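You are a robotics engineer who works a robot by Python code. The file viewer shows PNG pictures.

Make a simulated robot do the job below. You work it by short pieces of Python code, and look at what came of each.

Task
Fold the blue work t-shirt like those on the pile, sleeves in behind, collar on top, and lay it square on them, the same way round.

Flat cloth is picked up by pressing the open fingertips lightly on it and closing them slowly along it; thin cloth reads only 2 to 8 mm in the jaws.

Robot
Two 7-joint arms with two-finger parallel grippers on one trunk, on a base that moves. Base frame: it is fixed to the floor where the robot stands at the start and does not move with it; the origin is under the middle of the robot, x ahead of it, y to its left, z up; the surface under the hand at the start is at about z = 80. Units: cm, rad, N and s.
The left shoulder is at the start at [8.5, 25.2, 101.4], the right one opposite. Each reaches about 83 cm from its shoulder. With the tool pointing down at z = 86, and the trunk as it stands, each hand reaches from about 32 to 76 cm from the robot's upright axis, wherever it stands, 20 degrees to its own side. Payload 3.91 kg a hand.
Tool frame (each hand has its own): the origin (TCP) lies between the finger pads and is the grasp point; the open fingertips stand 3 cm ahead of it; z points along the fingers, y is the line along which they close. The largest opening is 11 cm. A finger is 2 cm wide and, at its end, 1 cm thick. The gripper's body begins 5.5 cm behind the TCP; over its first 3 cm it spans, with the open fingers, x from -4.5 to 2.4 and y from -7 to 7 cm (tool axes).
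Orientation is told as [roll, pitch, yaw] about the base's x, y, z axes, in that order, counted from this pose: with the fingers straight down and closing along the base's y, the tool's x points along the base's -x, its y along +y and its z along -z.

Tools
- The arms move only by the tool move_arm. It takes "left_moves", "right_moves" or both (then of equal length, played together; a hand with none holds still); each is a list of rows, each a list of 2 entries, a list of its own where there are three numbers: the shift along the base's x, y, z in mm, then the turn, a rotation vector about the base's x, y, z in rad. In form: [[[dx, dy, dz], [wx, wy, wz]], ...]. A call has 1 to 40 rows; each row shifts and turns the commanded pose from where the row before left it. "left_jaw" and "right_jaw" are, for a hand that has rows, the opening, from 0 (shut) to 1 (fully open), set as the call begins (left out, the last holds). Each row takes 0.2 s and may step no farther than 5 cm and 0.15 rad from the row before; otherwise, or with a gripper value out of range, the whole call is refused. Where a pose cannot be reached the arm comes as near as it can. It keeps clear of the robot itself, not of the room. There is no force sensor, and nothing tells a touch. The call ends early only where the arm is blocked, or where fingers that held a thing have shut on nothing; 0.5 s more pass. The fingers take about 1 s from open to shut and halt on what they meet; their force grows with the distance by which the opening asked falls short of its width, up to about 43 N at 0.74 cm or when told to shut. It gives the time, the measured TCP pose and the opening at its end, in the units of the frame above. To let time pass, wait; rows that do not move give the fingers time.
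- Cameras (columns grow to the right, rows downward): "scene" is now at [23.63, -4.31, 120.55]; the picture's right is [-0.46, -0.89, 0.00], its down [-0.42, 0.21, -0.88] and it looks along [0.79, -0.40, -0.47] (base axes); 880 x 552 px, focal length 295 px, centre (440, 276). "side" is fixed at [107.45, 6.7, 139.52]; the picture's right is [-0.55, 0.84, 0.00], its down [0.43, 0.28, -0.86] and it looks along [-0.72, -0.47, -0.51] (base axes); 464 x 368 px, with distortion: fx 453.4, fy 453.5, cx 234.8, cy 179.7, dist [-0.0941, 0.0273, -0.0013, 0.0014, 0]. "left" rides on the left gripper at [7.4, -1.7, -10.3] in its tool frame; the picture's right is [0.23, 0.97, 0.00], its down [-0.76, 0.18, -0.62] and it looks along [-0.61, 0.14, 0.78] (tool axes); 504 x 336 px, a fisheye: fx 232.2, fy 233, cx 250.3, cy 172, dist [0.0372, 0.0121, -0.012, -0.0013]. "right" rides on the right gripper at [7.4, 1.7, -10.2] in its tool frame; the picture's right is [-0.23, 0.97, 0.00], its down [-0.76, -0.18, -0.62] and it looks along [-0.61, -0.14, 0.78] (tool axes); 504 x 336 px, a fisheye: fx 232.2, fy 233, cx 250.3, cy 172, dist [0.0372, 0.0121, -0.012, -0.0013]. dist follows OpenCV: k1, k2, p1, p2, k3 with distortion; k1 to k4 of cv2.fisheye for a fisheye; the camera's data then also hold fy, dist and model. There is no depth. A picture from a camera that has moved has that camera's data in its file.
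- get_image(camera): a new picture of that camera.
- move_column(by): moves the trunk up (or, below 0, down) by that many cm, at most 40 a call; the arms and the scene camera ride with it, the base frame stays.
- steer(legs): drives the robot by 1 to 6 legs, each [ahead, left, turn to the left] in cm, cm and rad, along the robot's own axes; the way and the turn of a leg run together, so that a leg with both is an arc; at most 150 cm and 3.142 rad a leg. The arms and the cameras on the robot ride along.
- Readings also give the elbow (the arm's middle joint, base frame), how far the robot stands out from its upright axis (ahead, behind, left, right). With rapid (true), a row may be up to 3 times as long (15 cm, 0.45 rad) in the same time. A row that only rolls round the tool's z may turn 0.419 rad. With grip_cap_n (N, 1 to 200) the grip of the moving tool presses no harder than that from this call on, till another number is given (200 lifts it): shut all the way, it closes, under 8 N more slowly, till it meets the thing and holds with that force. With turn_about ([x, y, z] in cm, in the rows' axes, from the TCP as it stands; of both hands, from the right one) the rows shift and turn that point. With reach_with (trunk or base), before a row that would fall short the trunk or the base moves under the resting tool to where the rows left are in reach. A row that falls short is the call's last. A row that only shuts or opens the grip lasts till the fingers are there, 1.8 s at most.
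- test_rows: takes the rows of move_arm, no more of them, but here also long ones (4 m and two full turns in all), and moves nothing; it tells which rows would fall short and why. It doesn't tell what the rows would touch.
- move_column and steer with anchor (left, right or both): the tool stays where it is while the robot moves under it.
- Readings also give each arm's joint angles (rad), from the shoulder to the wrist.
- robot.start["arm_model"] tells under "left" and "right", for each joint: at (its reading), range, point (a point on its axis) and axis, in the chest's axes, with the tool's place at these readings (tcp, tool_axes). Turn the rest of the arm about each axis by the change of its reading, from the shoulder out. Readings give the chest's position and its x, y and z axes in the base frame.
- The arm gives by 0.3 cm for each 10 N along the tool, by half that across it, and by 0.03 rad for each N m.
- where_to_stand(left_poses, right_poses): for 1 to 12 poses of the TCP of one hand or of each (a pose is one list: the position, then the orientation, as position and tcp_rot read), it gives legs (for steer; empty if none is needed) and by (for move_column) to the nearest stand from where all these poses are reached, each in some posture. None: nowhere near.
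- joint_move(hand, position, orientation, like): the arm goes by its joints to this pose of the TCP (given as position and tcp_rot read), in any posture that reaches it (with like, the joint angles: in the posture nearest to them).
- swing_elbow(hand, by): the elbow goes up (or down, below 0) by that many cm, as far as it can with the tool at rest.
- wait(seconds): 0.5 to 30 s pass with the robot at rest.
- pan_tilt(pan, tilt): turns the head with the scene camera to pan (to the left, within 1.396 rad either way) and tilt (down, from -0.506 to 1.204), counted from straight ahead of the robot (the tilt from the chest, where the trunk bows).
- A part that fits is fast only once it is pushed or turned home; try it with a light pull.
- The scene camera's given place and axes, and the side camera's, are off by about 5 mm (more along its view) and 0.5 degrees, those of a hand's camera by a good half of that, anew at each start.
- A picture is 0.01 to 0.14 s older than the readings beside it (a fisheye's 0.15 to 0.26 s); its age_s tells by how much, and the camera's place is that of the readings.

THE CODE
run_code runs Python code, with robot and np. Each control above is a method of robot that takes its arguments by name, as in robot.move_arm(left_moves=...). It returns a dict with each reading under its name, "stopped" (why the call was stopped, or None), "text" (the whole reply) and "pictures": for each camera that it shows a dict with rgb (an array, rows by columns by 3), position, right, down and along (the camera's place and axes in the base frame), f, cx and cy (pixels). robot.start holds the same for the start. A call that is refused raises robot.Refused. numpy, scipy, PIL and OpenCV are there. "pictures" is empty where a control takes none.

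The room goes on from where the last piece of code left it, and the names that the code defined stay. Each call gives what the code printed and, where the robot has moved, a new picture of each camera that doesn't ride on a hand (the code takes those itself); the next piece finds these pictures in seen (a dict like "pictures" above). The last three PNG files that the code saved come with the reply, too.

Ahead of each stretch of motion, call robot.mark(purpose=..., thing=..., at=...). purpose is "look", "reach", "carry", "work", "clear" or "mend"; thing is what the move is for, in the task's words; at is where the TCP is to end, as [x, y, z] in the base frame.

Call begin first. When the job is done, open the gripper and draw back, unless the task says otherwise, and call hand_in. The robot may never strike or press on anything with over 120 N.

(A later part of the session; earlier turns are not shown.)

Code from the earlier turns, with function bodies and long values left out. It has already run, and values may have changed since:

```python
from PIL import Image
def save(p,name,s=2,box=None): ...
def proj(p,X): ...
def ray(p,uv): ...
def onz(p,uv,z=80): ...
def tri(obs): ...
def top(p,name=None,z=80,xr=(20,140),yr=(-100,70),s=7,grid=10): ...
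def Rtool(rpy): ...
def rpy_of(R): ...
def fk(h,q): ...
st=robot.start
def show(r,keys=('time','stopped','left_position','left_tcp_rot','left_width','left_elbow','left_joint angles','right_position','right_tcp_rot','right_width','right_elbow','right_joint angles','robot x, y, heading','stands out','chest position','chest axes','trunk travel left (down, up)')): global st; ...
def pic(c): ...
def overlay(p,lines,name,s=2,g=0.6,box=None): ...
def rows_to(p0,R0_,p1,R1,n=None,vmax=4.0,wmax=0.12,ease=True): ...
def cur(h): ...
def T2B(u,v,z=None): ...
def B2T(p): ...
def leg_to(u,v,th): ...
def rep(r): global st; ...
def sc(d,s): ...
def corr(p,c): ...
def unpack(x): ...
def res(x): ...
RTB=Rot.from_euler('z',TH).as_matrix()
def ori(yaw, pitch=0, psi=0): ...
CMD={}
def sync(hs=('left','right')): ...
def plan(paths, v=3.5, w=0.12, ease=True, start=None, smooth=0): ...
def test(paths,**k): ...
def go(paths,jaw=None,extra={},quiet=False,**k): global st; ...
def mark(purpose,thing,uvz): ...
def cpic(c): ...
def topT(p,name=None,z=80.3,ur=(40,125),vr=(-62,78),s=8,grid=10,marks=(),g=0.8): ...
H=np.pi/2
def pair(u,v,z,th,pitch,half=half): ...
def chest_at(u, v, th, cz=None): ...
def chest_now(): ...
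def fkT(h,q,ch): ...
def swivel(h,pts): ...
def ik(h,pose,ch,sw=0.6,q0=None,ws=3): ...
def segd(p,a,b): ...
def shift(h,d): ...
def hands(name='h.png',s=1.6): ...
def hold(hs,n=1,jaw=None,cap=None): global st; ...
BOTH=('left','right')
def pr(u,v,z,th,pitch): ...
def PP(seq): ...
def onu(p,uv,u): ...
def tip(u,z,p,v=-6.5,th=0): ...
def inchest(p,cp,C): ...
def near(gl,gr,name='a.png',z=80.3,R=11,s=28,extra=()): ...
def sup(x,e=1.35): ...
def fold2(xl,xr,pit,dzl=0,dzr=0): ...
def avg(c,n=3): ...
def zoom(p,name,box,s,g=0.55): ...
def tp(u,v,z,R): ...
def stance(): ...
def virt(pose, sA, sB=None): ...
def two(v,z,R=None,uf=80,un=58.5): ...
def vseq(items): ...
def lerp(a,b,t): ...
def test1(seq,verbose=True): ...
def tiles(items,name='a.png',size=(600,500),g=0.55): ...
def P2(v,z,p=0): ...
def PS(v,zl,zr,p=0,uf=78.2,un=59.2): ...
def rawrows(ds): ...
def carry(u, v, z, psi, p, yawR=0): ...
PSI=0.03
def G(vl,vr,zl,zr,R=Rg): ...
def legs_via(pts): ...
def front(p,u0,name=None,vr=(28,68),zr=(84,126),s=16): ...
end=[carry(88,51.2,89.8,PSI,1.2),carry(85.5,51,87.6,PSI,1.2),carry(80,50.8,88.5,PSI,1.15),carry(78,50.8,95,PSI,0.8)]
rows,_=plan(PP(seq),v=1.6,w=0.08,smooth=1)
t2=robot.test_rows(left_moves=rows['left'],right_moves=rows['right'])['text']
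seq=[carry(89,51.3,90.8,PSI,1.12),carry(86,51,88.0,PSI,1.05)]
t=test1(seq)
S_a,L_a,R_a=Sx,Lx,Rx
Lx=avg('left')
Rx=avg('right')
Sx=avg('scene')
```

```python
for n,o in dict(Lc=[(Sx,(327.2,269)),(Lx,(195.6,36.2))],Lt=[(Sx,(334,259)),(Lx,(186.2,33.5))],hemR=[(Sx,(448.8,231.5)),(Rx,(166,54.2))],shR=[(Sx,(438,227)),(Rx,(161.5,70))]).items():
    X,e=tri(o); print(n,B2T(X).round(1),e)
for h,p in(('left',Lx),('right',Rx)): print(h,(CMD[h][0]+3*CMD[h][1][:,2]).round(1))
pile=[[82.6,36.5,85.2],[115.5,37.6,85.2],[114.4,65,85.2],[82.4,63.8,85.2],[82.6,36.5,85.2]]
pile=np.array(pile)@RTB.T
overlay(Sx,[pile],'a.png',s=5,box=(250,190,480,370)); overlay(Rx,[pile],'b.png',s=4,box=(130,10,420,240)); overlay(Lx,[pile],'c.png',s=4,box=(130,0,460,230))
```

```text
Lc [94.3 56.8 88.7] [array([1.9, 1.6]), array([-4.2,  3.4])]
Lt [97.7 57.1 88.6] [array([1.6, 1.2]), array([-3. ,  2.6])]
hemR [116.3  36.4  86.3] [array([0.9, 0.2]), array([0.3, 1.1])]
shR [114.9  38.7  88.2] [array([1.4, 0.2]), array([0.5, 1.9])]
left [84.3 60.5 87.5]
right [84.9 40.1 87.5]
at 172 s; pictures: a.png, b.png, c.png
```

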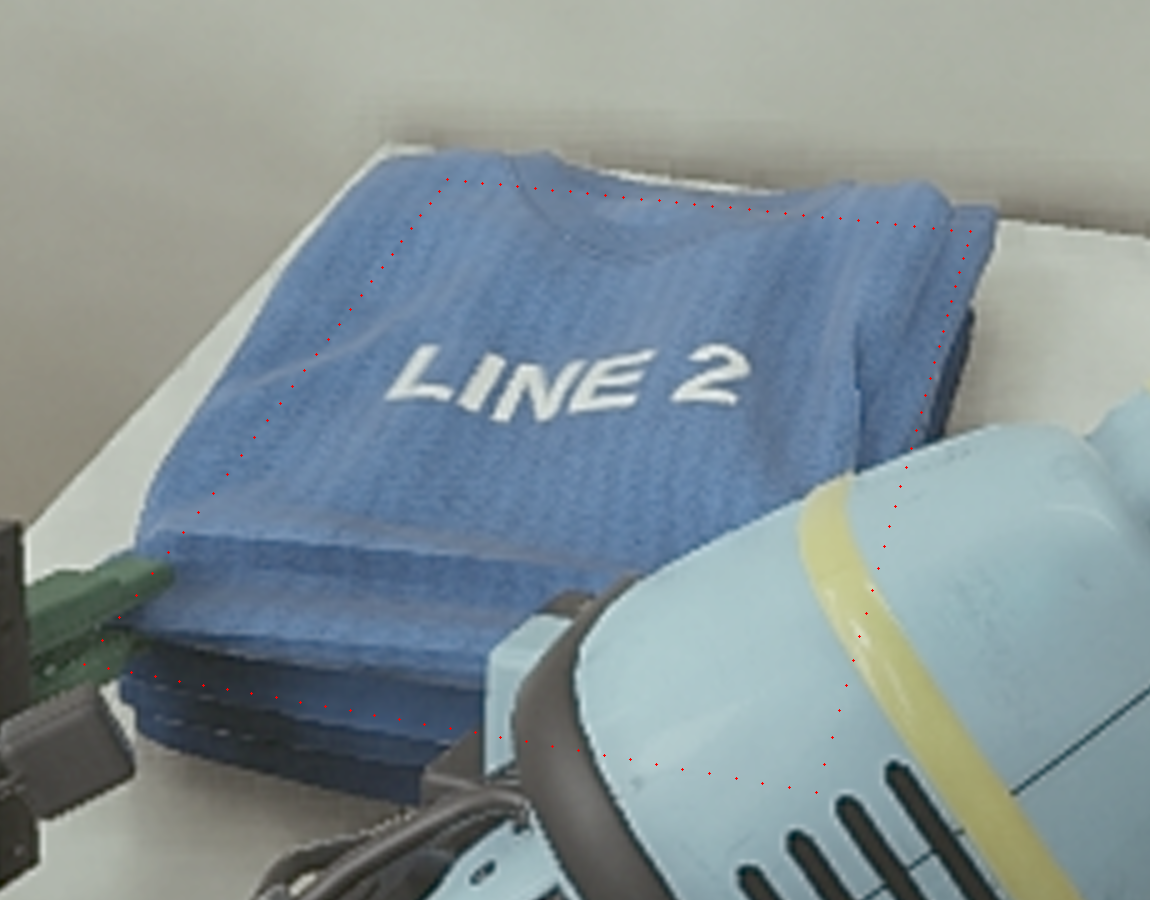

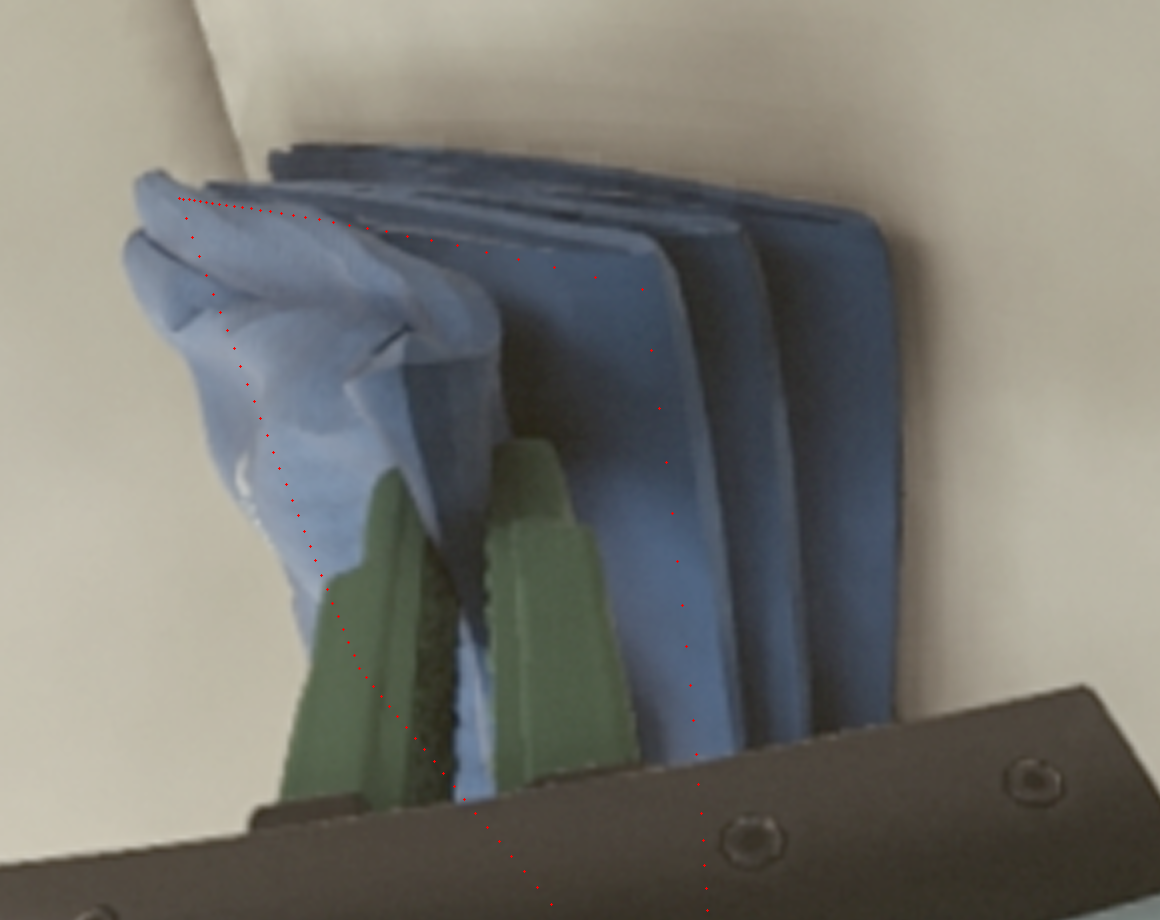

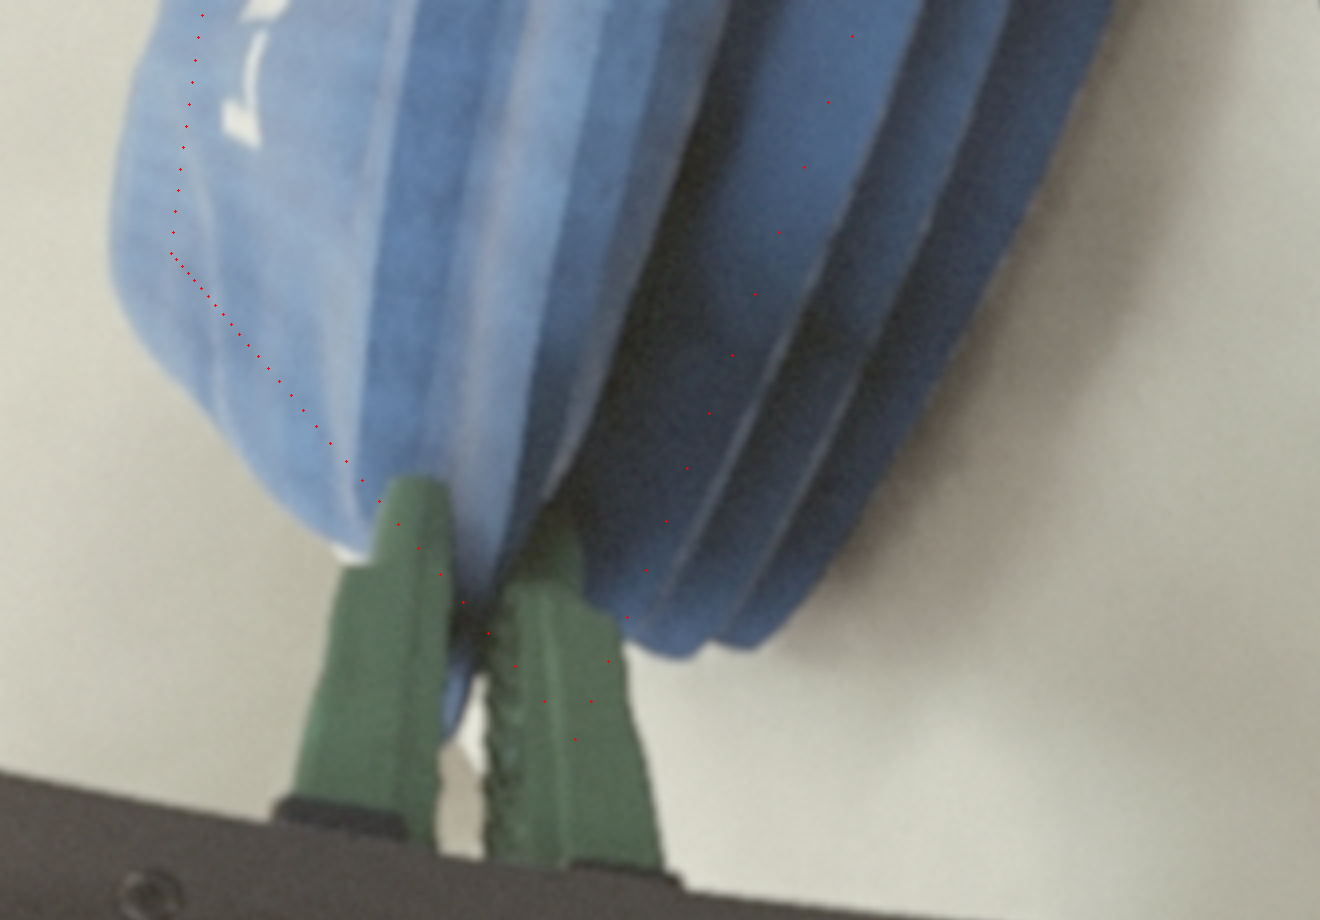

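```python
ps=avg('scene'); pd=avg('side')
overlay(ps,[pile],'a.png',s=2,box=(200,60,640,400))
zoom(pd,'b.png',(0,0,464,368),2)
hands('h.png',1.8)
print(ps['position'],pd['position'])
```

```text
[ 61.57956342   7.52782956 127.82621707] [107.32542047   6.48646706 139.45862572]
at 172 s; pictures: a.png, b.png, h.png
```

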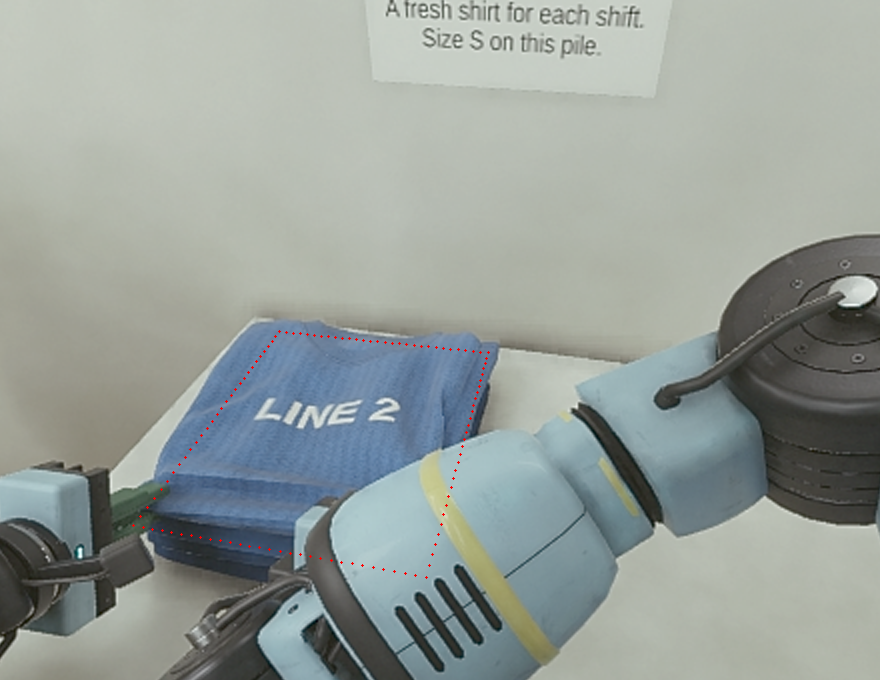

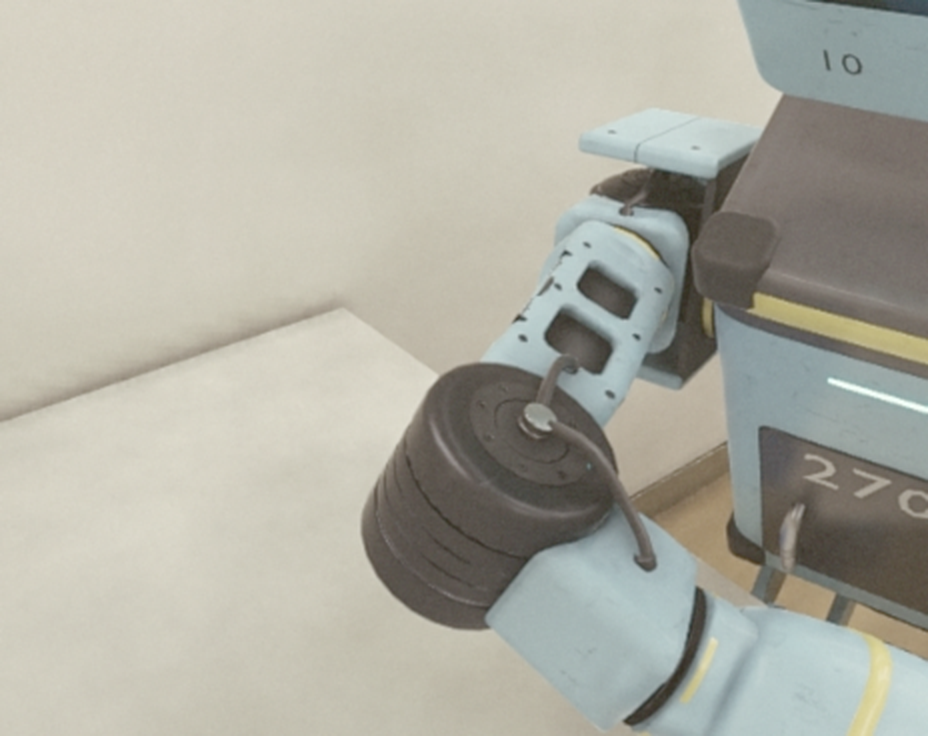

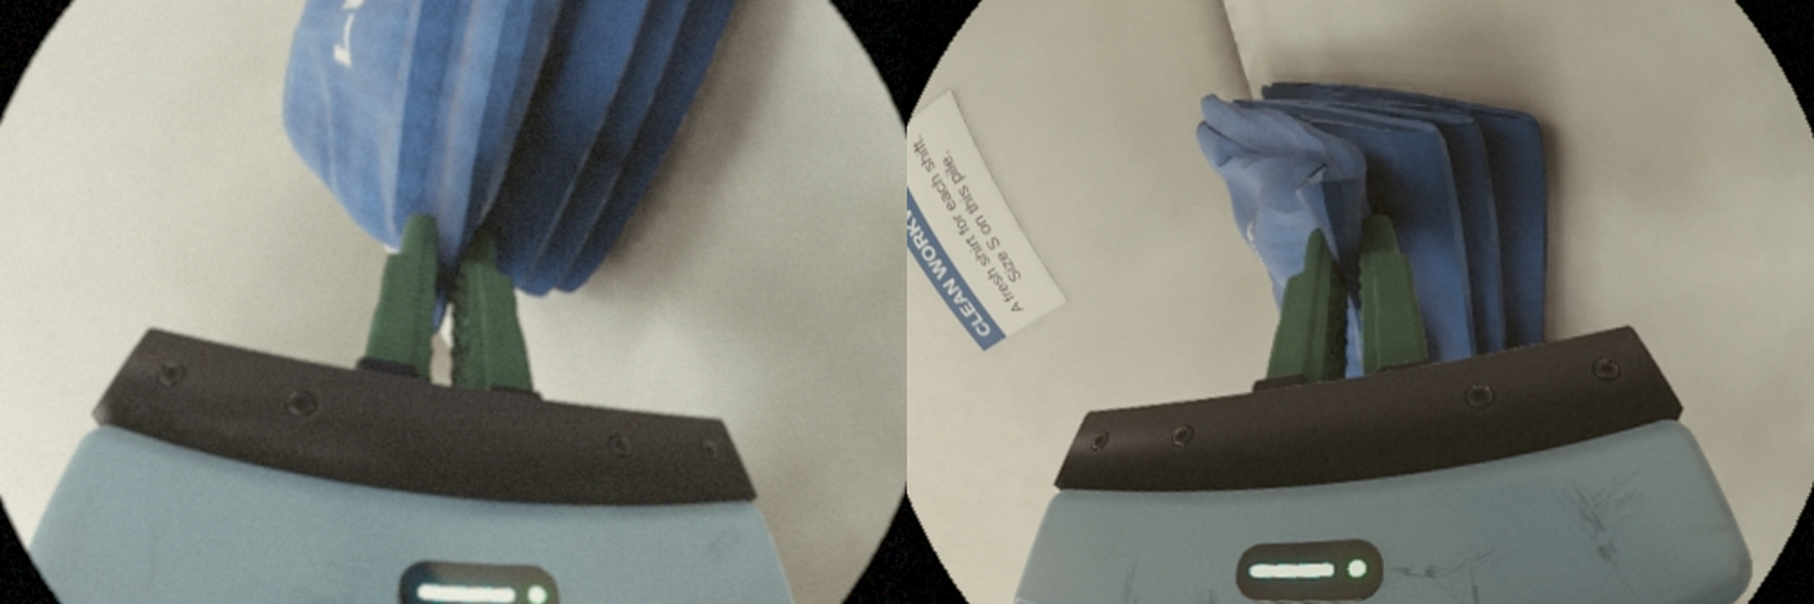

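```python
a1=carry(80,50.5,88.6,PSI,1.12)
Rl=ori(PSI+H,0.75,PSI)
a2=(tp(77.5,63,96,Rl),tp(76,33,96,Rl))
print(test1([a1,a2]))
```

```text
every row is in reach
every row is in reach
at 172 s; pictures: scene, side
```

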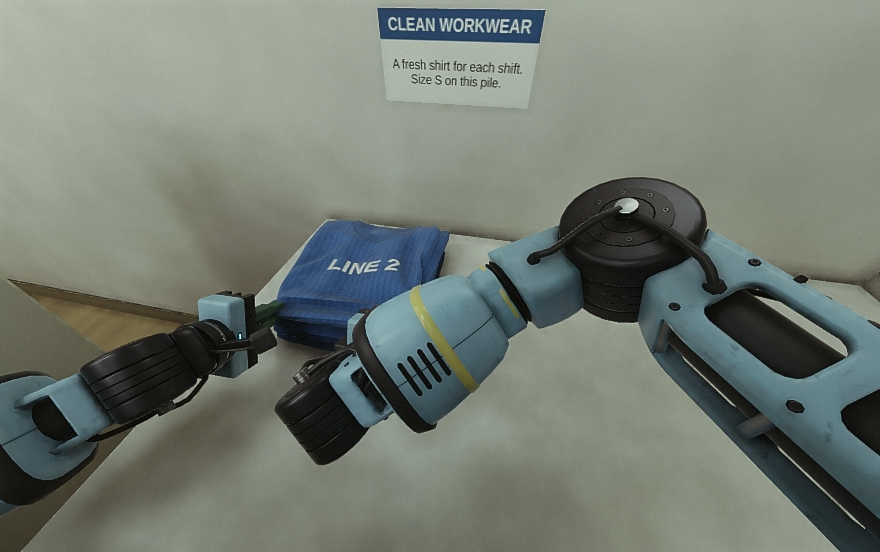

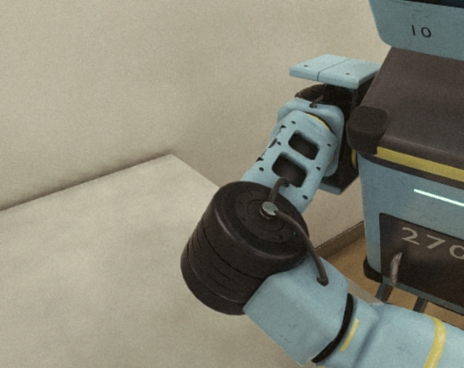

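```python
mark("clear","blue work t-shirt",(77.4,50.5,90))
hold(BOTH,2,jaw=0.2)
a1=carry(79.5,50.2,88.6,PSI,1.1)
go(PP([a1]),v=8,quiet=True) if False else None
```

```text
t 172.5 None [(2.21, array([-0.04,  0.03,  0.07])), (2.24, array([-0.08, -0.04,  0.08]))]
at 173 s; pictures: scene, side
```

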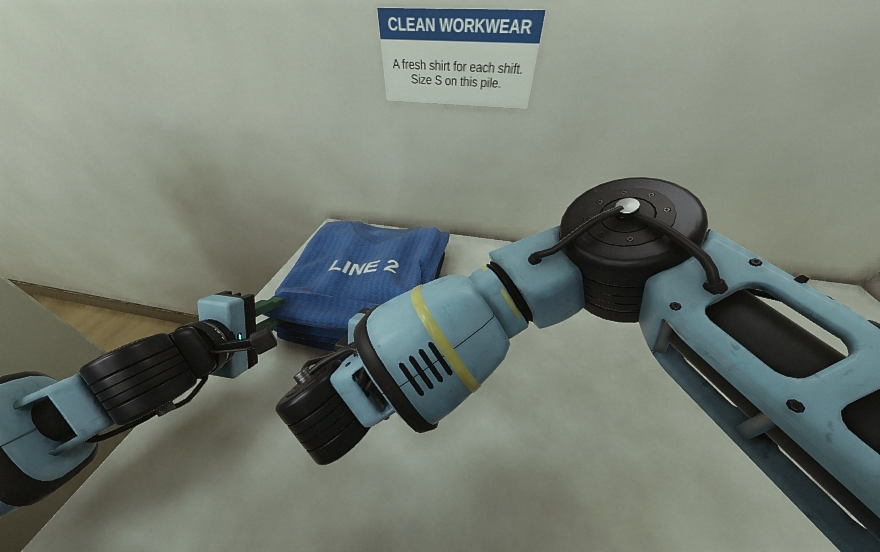

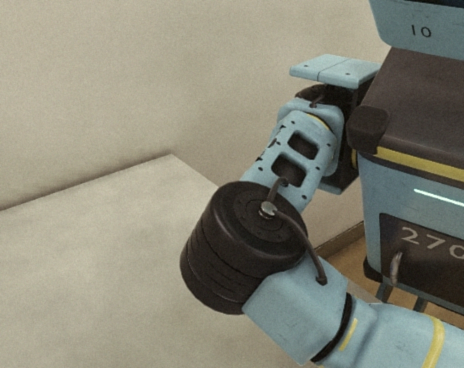

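```python
go(PP([a1]),v=1.5,quiet=True)
hands('h.png',1.8)
```

```text
left meas-cmd [ 0.02  0.07 -0.01] w 2.21
   right meas-cmd [-0.09 -0.09  0.02] w 2.24
at 174 s; pictures: scene, side, h.png
```

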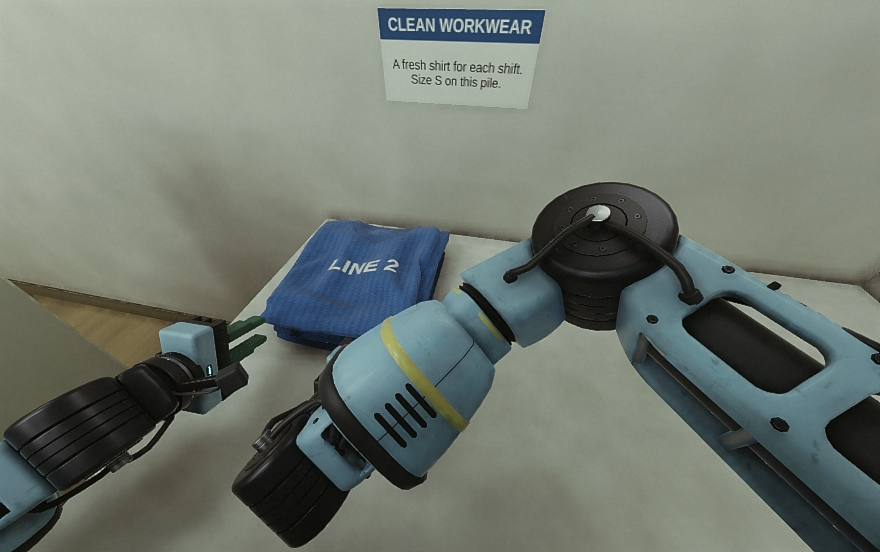

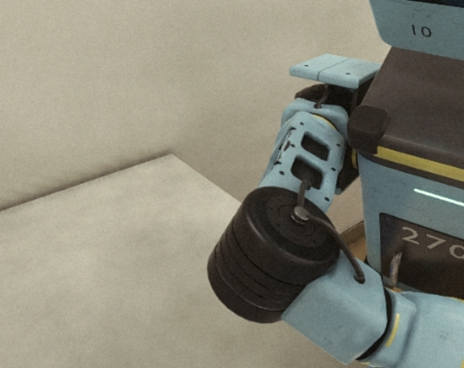

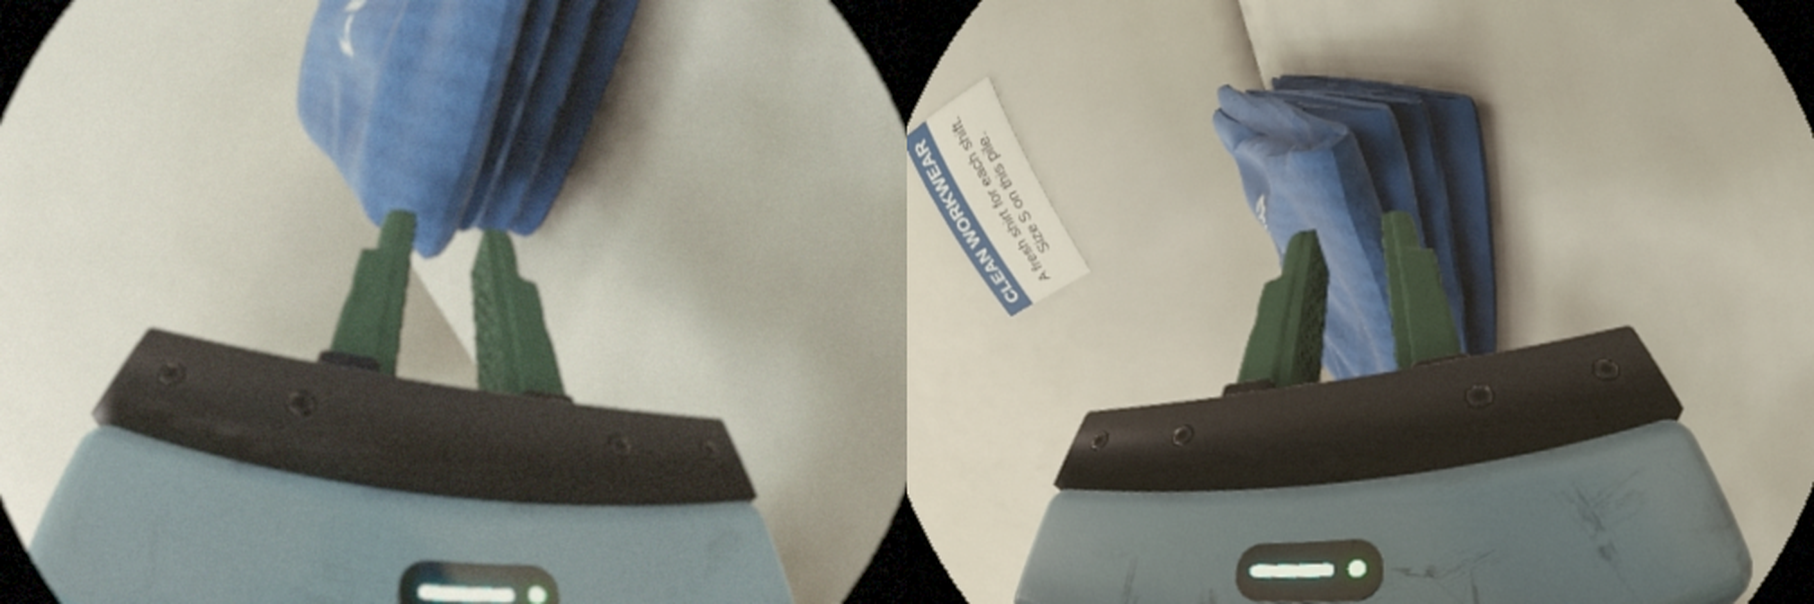

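```python
ps=avg('scene',5); pr=avg('right'); pl=avg('left')
zoom(ps,'a.png',(250,200,470,360),5,g=0.5)
im=topT(ps,None,z=87.5,ur=(74,125),vr=(26,76),s=18,grid=5,g=0.5,marks=[(82.6,36.5),(115.5,37.6),(114.4,65),(82.4,63.8)])
Image.fromarray(im).save('b.png')
a=np.rot90(pr['rgb'][20:230,150:350],-1); b=np.rot90(pl['rgb'][0:210,150:350],-1)
save((255*(np.hstack([b,a])/255.)**0.7).astype(np.uint8),'h.png',4)
```

```text
at 174 s; pictures: a.png, b.png, h.png
```

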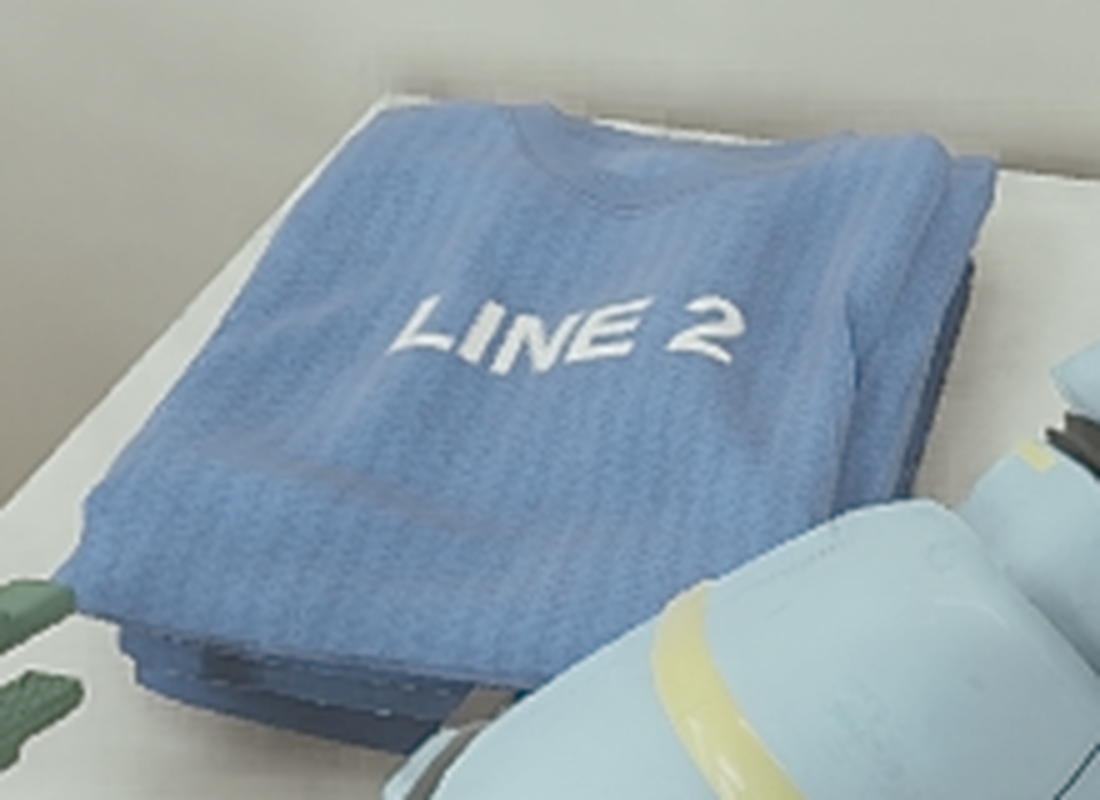

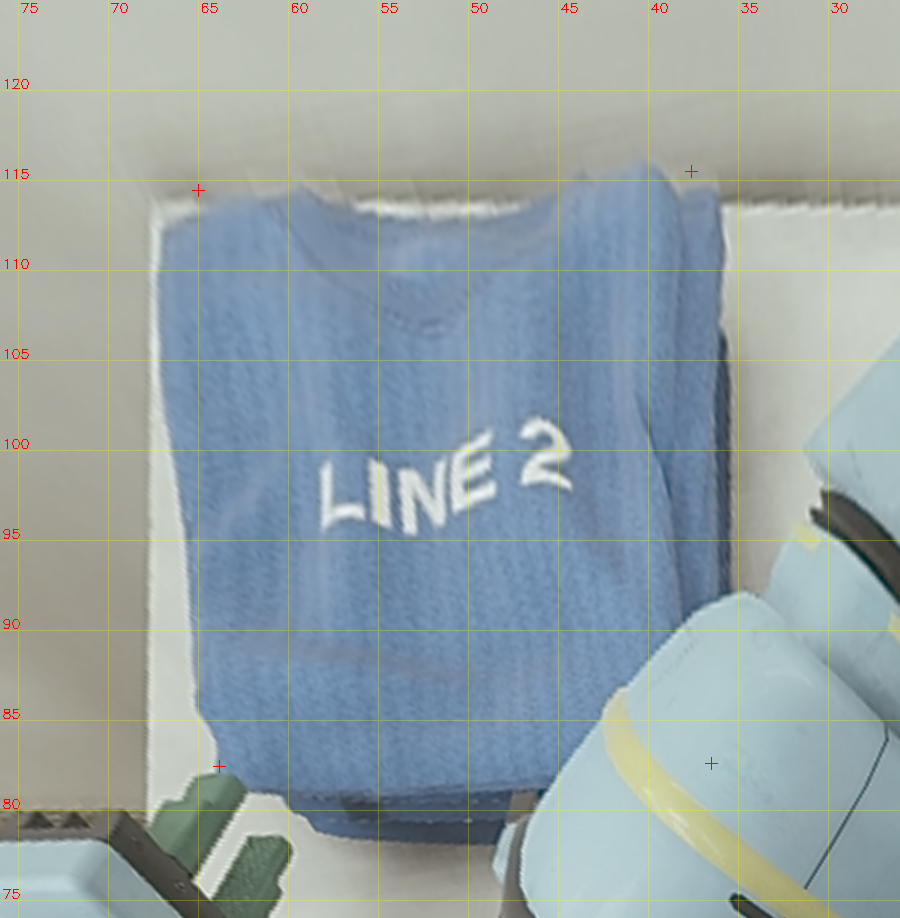

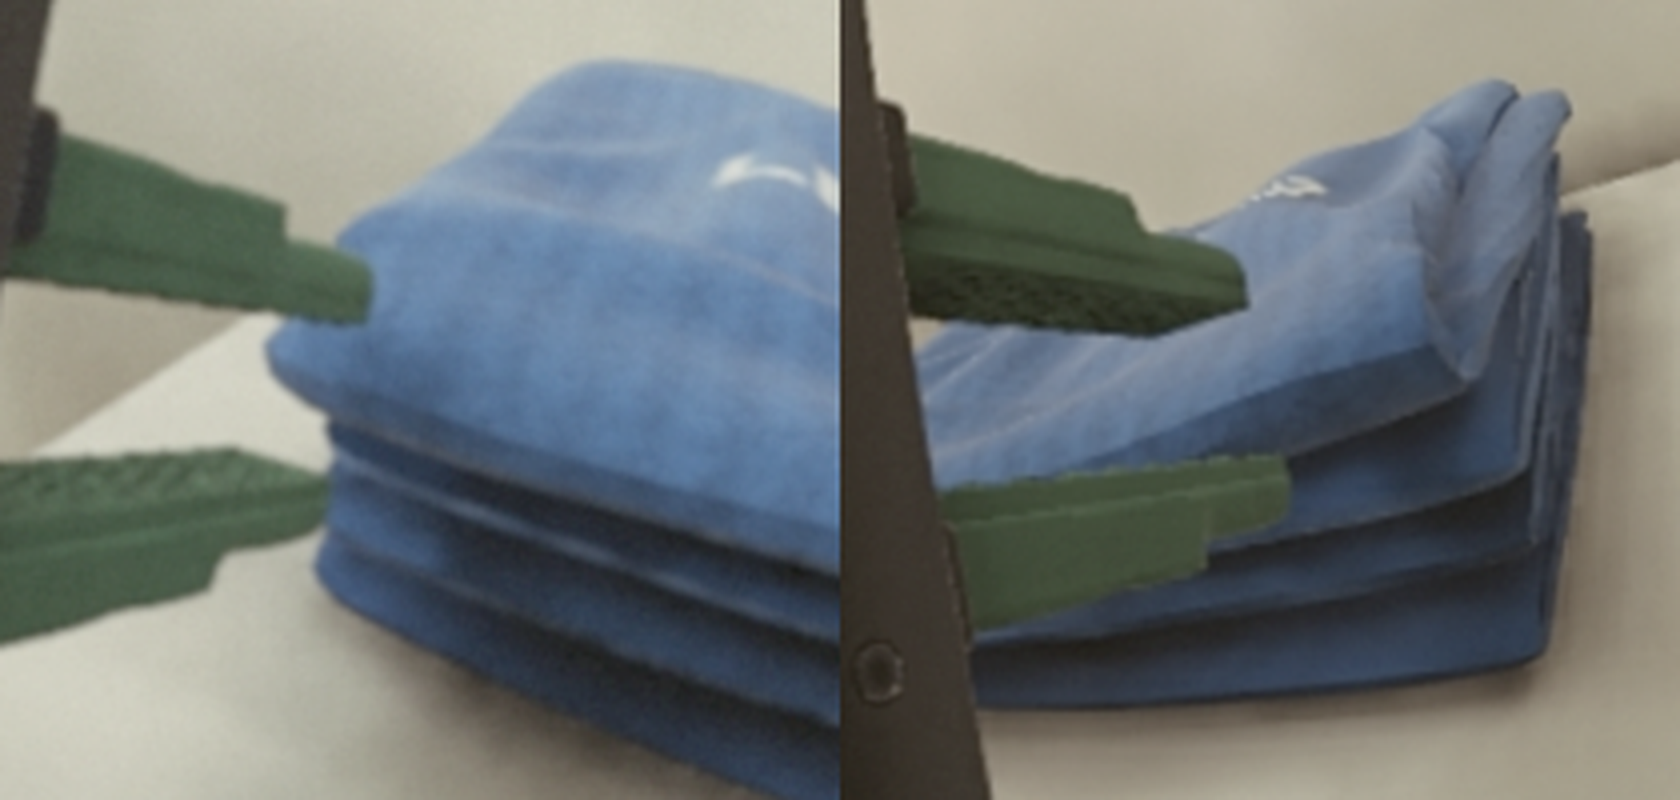

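```python
print(B2T(st['right_elbow']),B2T(st['left_elbow']))
Rl=ori(PSI+H,0.8,PSI)
L1=tp(77,62,93,ori(PSI+H,0.95,PSI)); L2=tp(78,64,101,Rl)
R1=tp(78.5,32,92,ori(0.25+H,1.05,0.25))
for (u,v,z,ps_,p) in [(108,24,96,0.95,1.05),(110,24,97,1.1,1.0),(106,24,100,0.9,0.9)]:
    R2=tp(u,v,z,ori(ps_+H,p,ps_))
    Rm=tp(88,24,96,ori(0.55+H,1.05,0.55))
    print(u,v,z,'cam',(R2[0]+R2[1]@np.array([7.4,1.7,-10.2])).round(1))
    test1([(L1,R1),(L2,Rm),(L2,R2)])
```

```text
[ 77.32833325  17.28655479 111.89      ] [33.5737145  76.01997234 94.6       ]
108 24 96 cam [106.9   9.7 101.1]
    every row is in reach
110 24 97 cam [111.1   9.9 102.7]
    every row is in reach
106 24 100 cam [104.7  10.5 106.9]
    every row is in reach
at 174 s; pictures: scene, side
```

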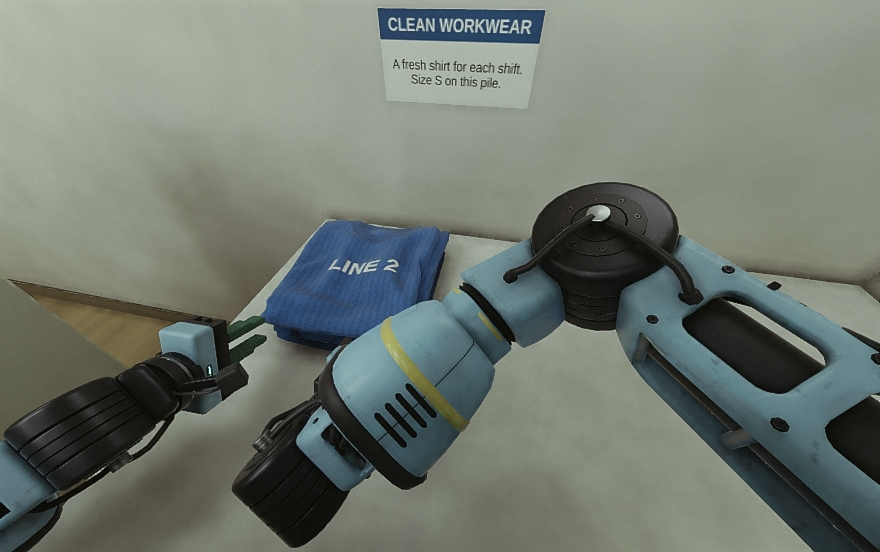

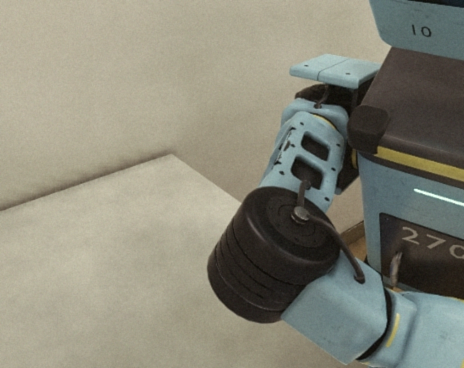

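```python
R2=tp(108,24,101,ori(1.2+H,0.92,1.2)); Rm=tp(88,24,97,ori(0.6+H,1.0,0.6))
Lm=tp(77,63.5,98,ori(PSI+H,0.85,PSI))
t=test1([(L1,R1),(Lm,Rm),(L2,R2)])
if 'every row' in t:
    mark("look","blue work t-shirt on the pile",tuple(R2[0]))
    go(PP([(L1,R1),(Lm,Rm),(L2,R2)]),jaw={'left':0.8,'right':0.8},v=3.5,smooth=2,quiet=True)
    pr=avg('right'); pl=avg('left'); ps=avg('scene',5)
    a=np.rot90(pr['rgb'][0:260,100:420],-1)
    save((255*(a/255.)**0.7).astype(np.uint8),'h.png',3.5)
    zoom(ps,'a.png',(250,200,470,380),5,g=0.5)
```

```text
every row is in reach
   left meas-cmd [-0.02 -0.02 -0.06] w 8.82
   right meas-cmd [-0.12 -0.11  0.07] w 8.79
at 178 s; pictures: scene, side, h.png, a.png
```

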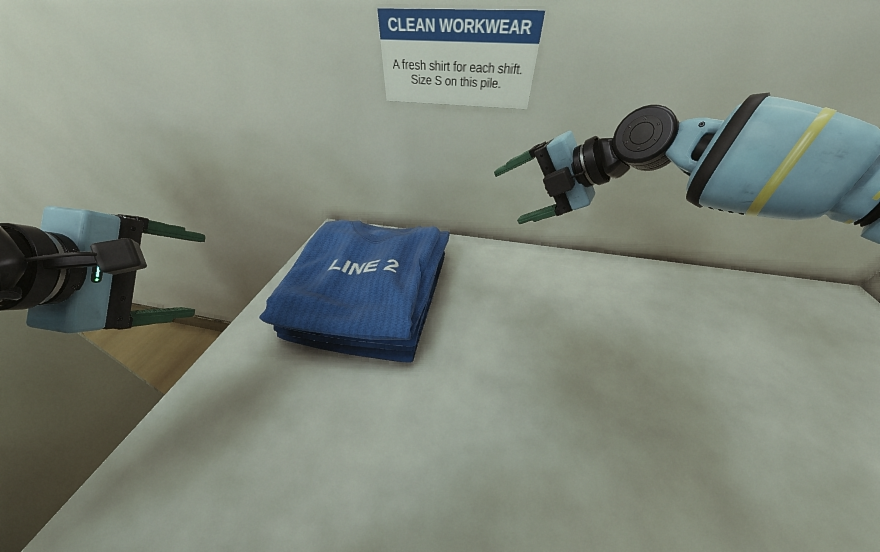

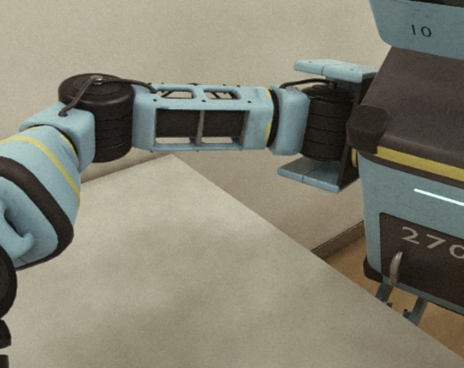

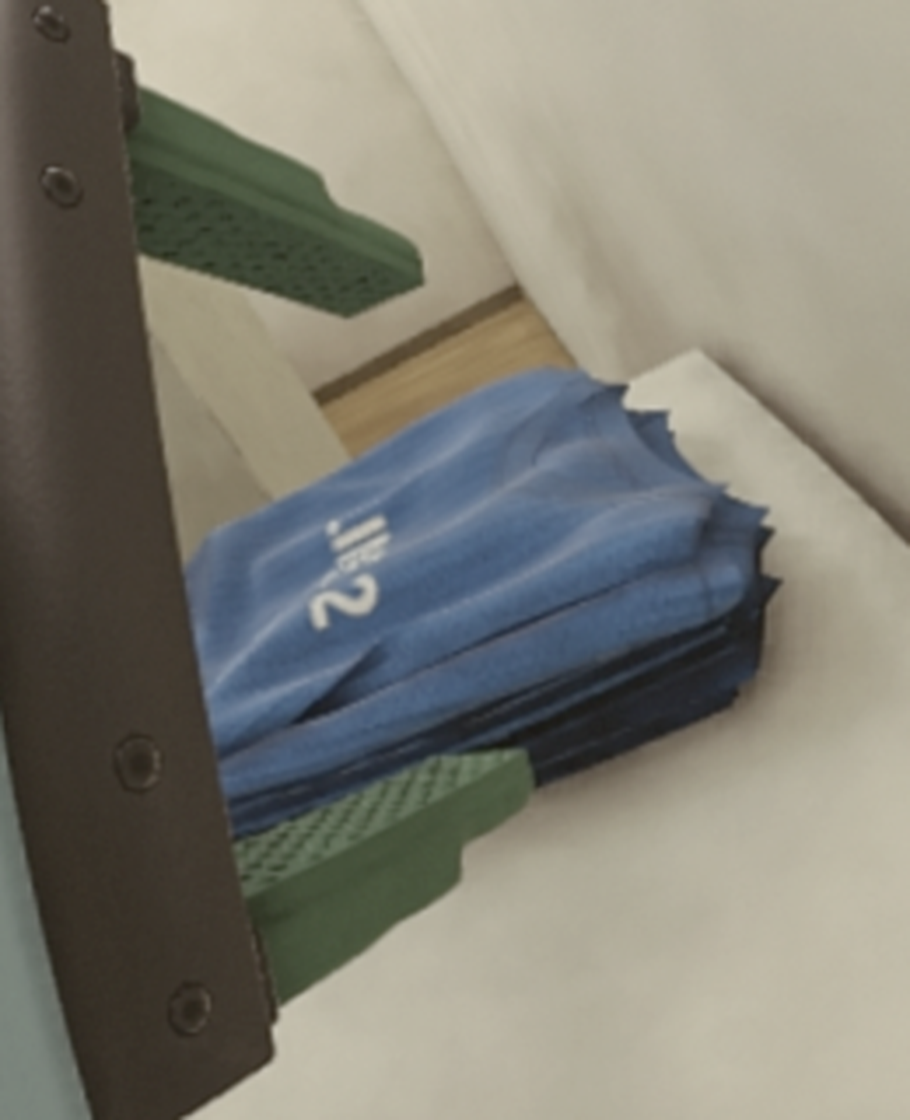

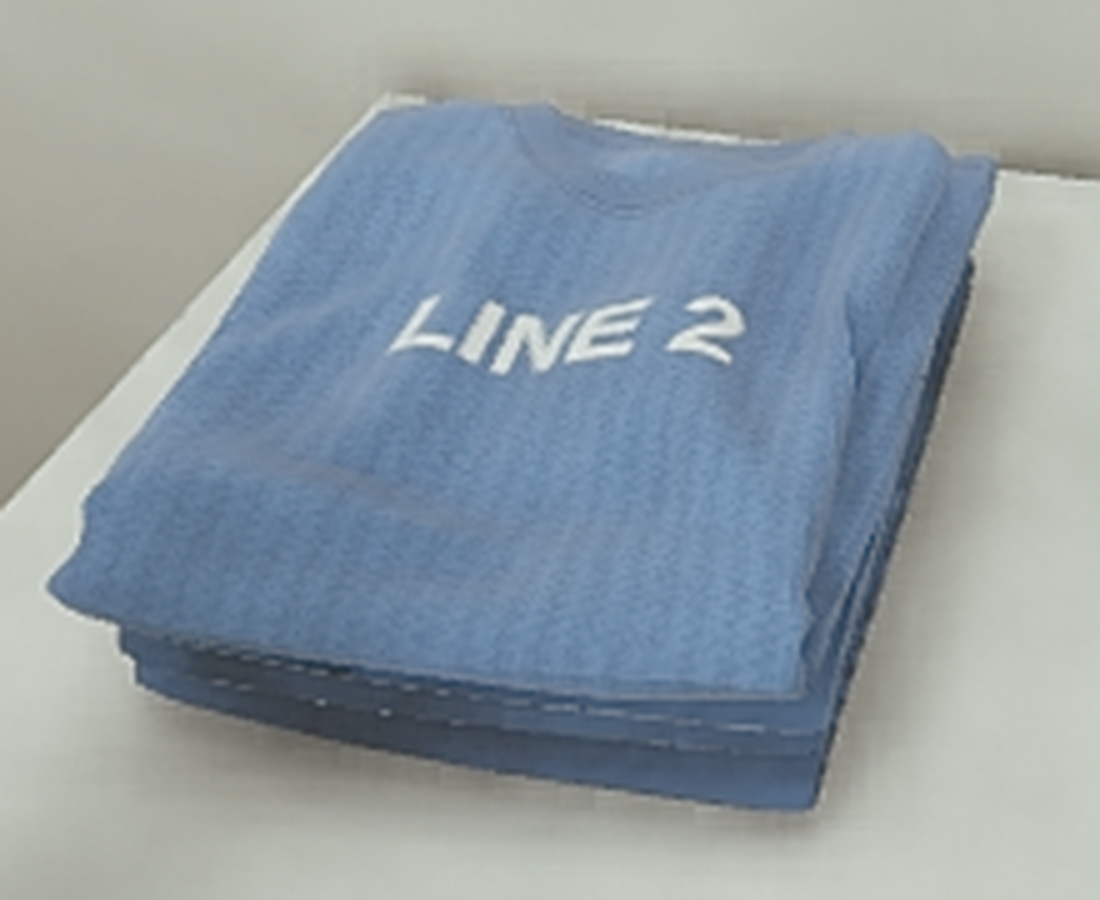

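```python
rc=lambda X,Y:(100+Y/3.5,260-X/3.5)
sc=lambda X,Y:(250+X/5,200+Y/5)
for n,a,b in [('Ltip',(627,388),(548,103)),('Rtip',(727,487),(853,130)),('Rsh',(712,503),(925,135)),('Rhem',(752,565),(995,158)),('scoop',(503,487),(630,212)),('2br',(315,625),(730,360)),('L',(330,523),(388,352))]:
    X,e=tri([(pr,rc(*a)),(ps,sc(*b))]); print(n,B2T(X).round(1),e)
for n,b,z in [('nearL',(48,587),86),('nearR',(803,692),86),('farL',(380,112),88.5),('pile nearR bottom',(815,805),80.2),('pile nearL bottom',(135,690),80.2),('pile nearR top',(832,725),84.5)]:
    print(n,B2T(onz(ps,sc(*b),z)).round(1))
a=np.rot90(pl['rgb'][0:260,100:420],-1)
save((255*(a/255.)**0.7).astype(np.uint8),'l.png',3.5)
overlay(pr,[pile],'o.png',s=4,box=(150,20,350,220))
```

```text
Ltip [116.7  60.3  86.1] [array([-0.,  0.]), array([-0.,  0.])]
Rtip [117.4  44.1  86.2] [array([-0.2,  0. ]), array([0. , 0.1])]
Rsh [115.6  40.   87.9] [array([2., 0.]), array([-0.5, -1.2])]
Rhem [115.8  36.5  86.8] [array([1.3, 0. ]), array([-0.3, -0.7])]
scoop [106.9  52.   87.5] [array([0.5, 0. ]), array([-0.2, -0.4])]
2br [96.3 43.5 89.2] [array([0., 0.]), array([-0., -0.])]
L [95.2 57.9 87.8] [array([0.1, 0. ]), array([-0. , -0.1])]
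nearL [82.7 65.2 86. ]
nearR [83.9 37.3 86. ]
farL [110.7  66.   88.5]
pile nearR bottom [83.2 37.  80.2]
pile nearL bottom [82.6 64.  80.2]
pile nearR top [83.8 36.3 84.5]
at 178 s; pictures: l.png, o.png
```

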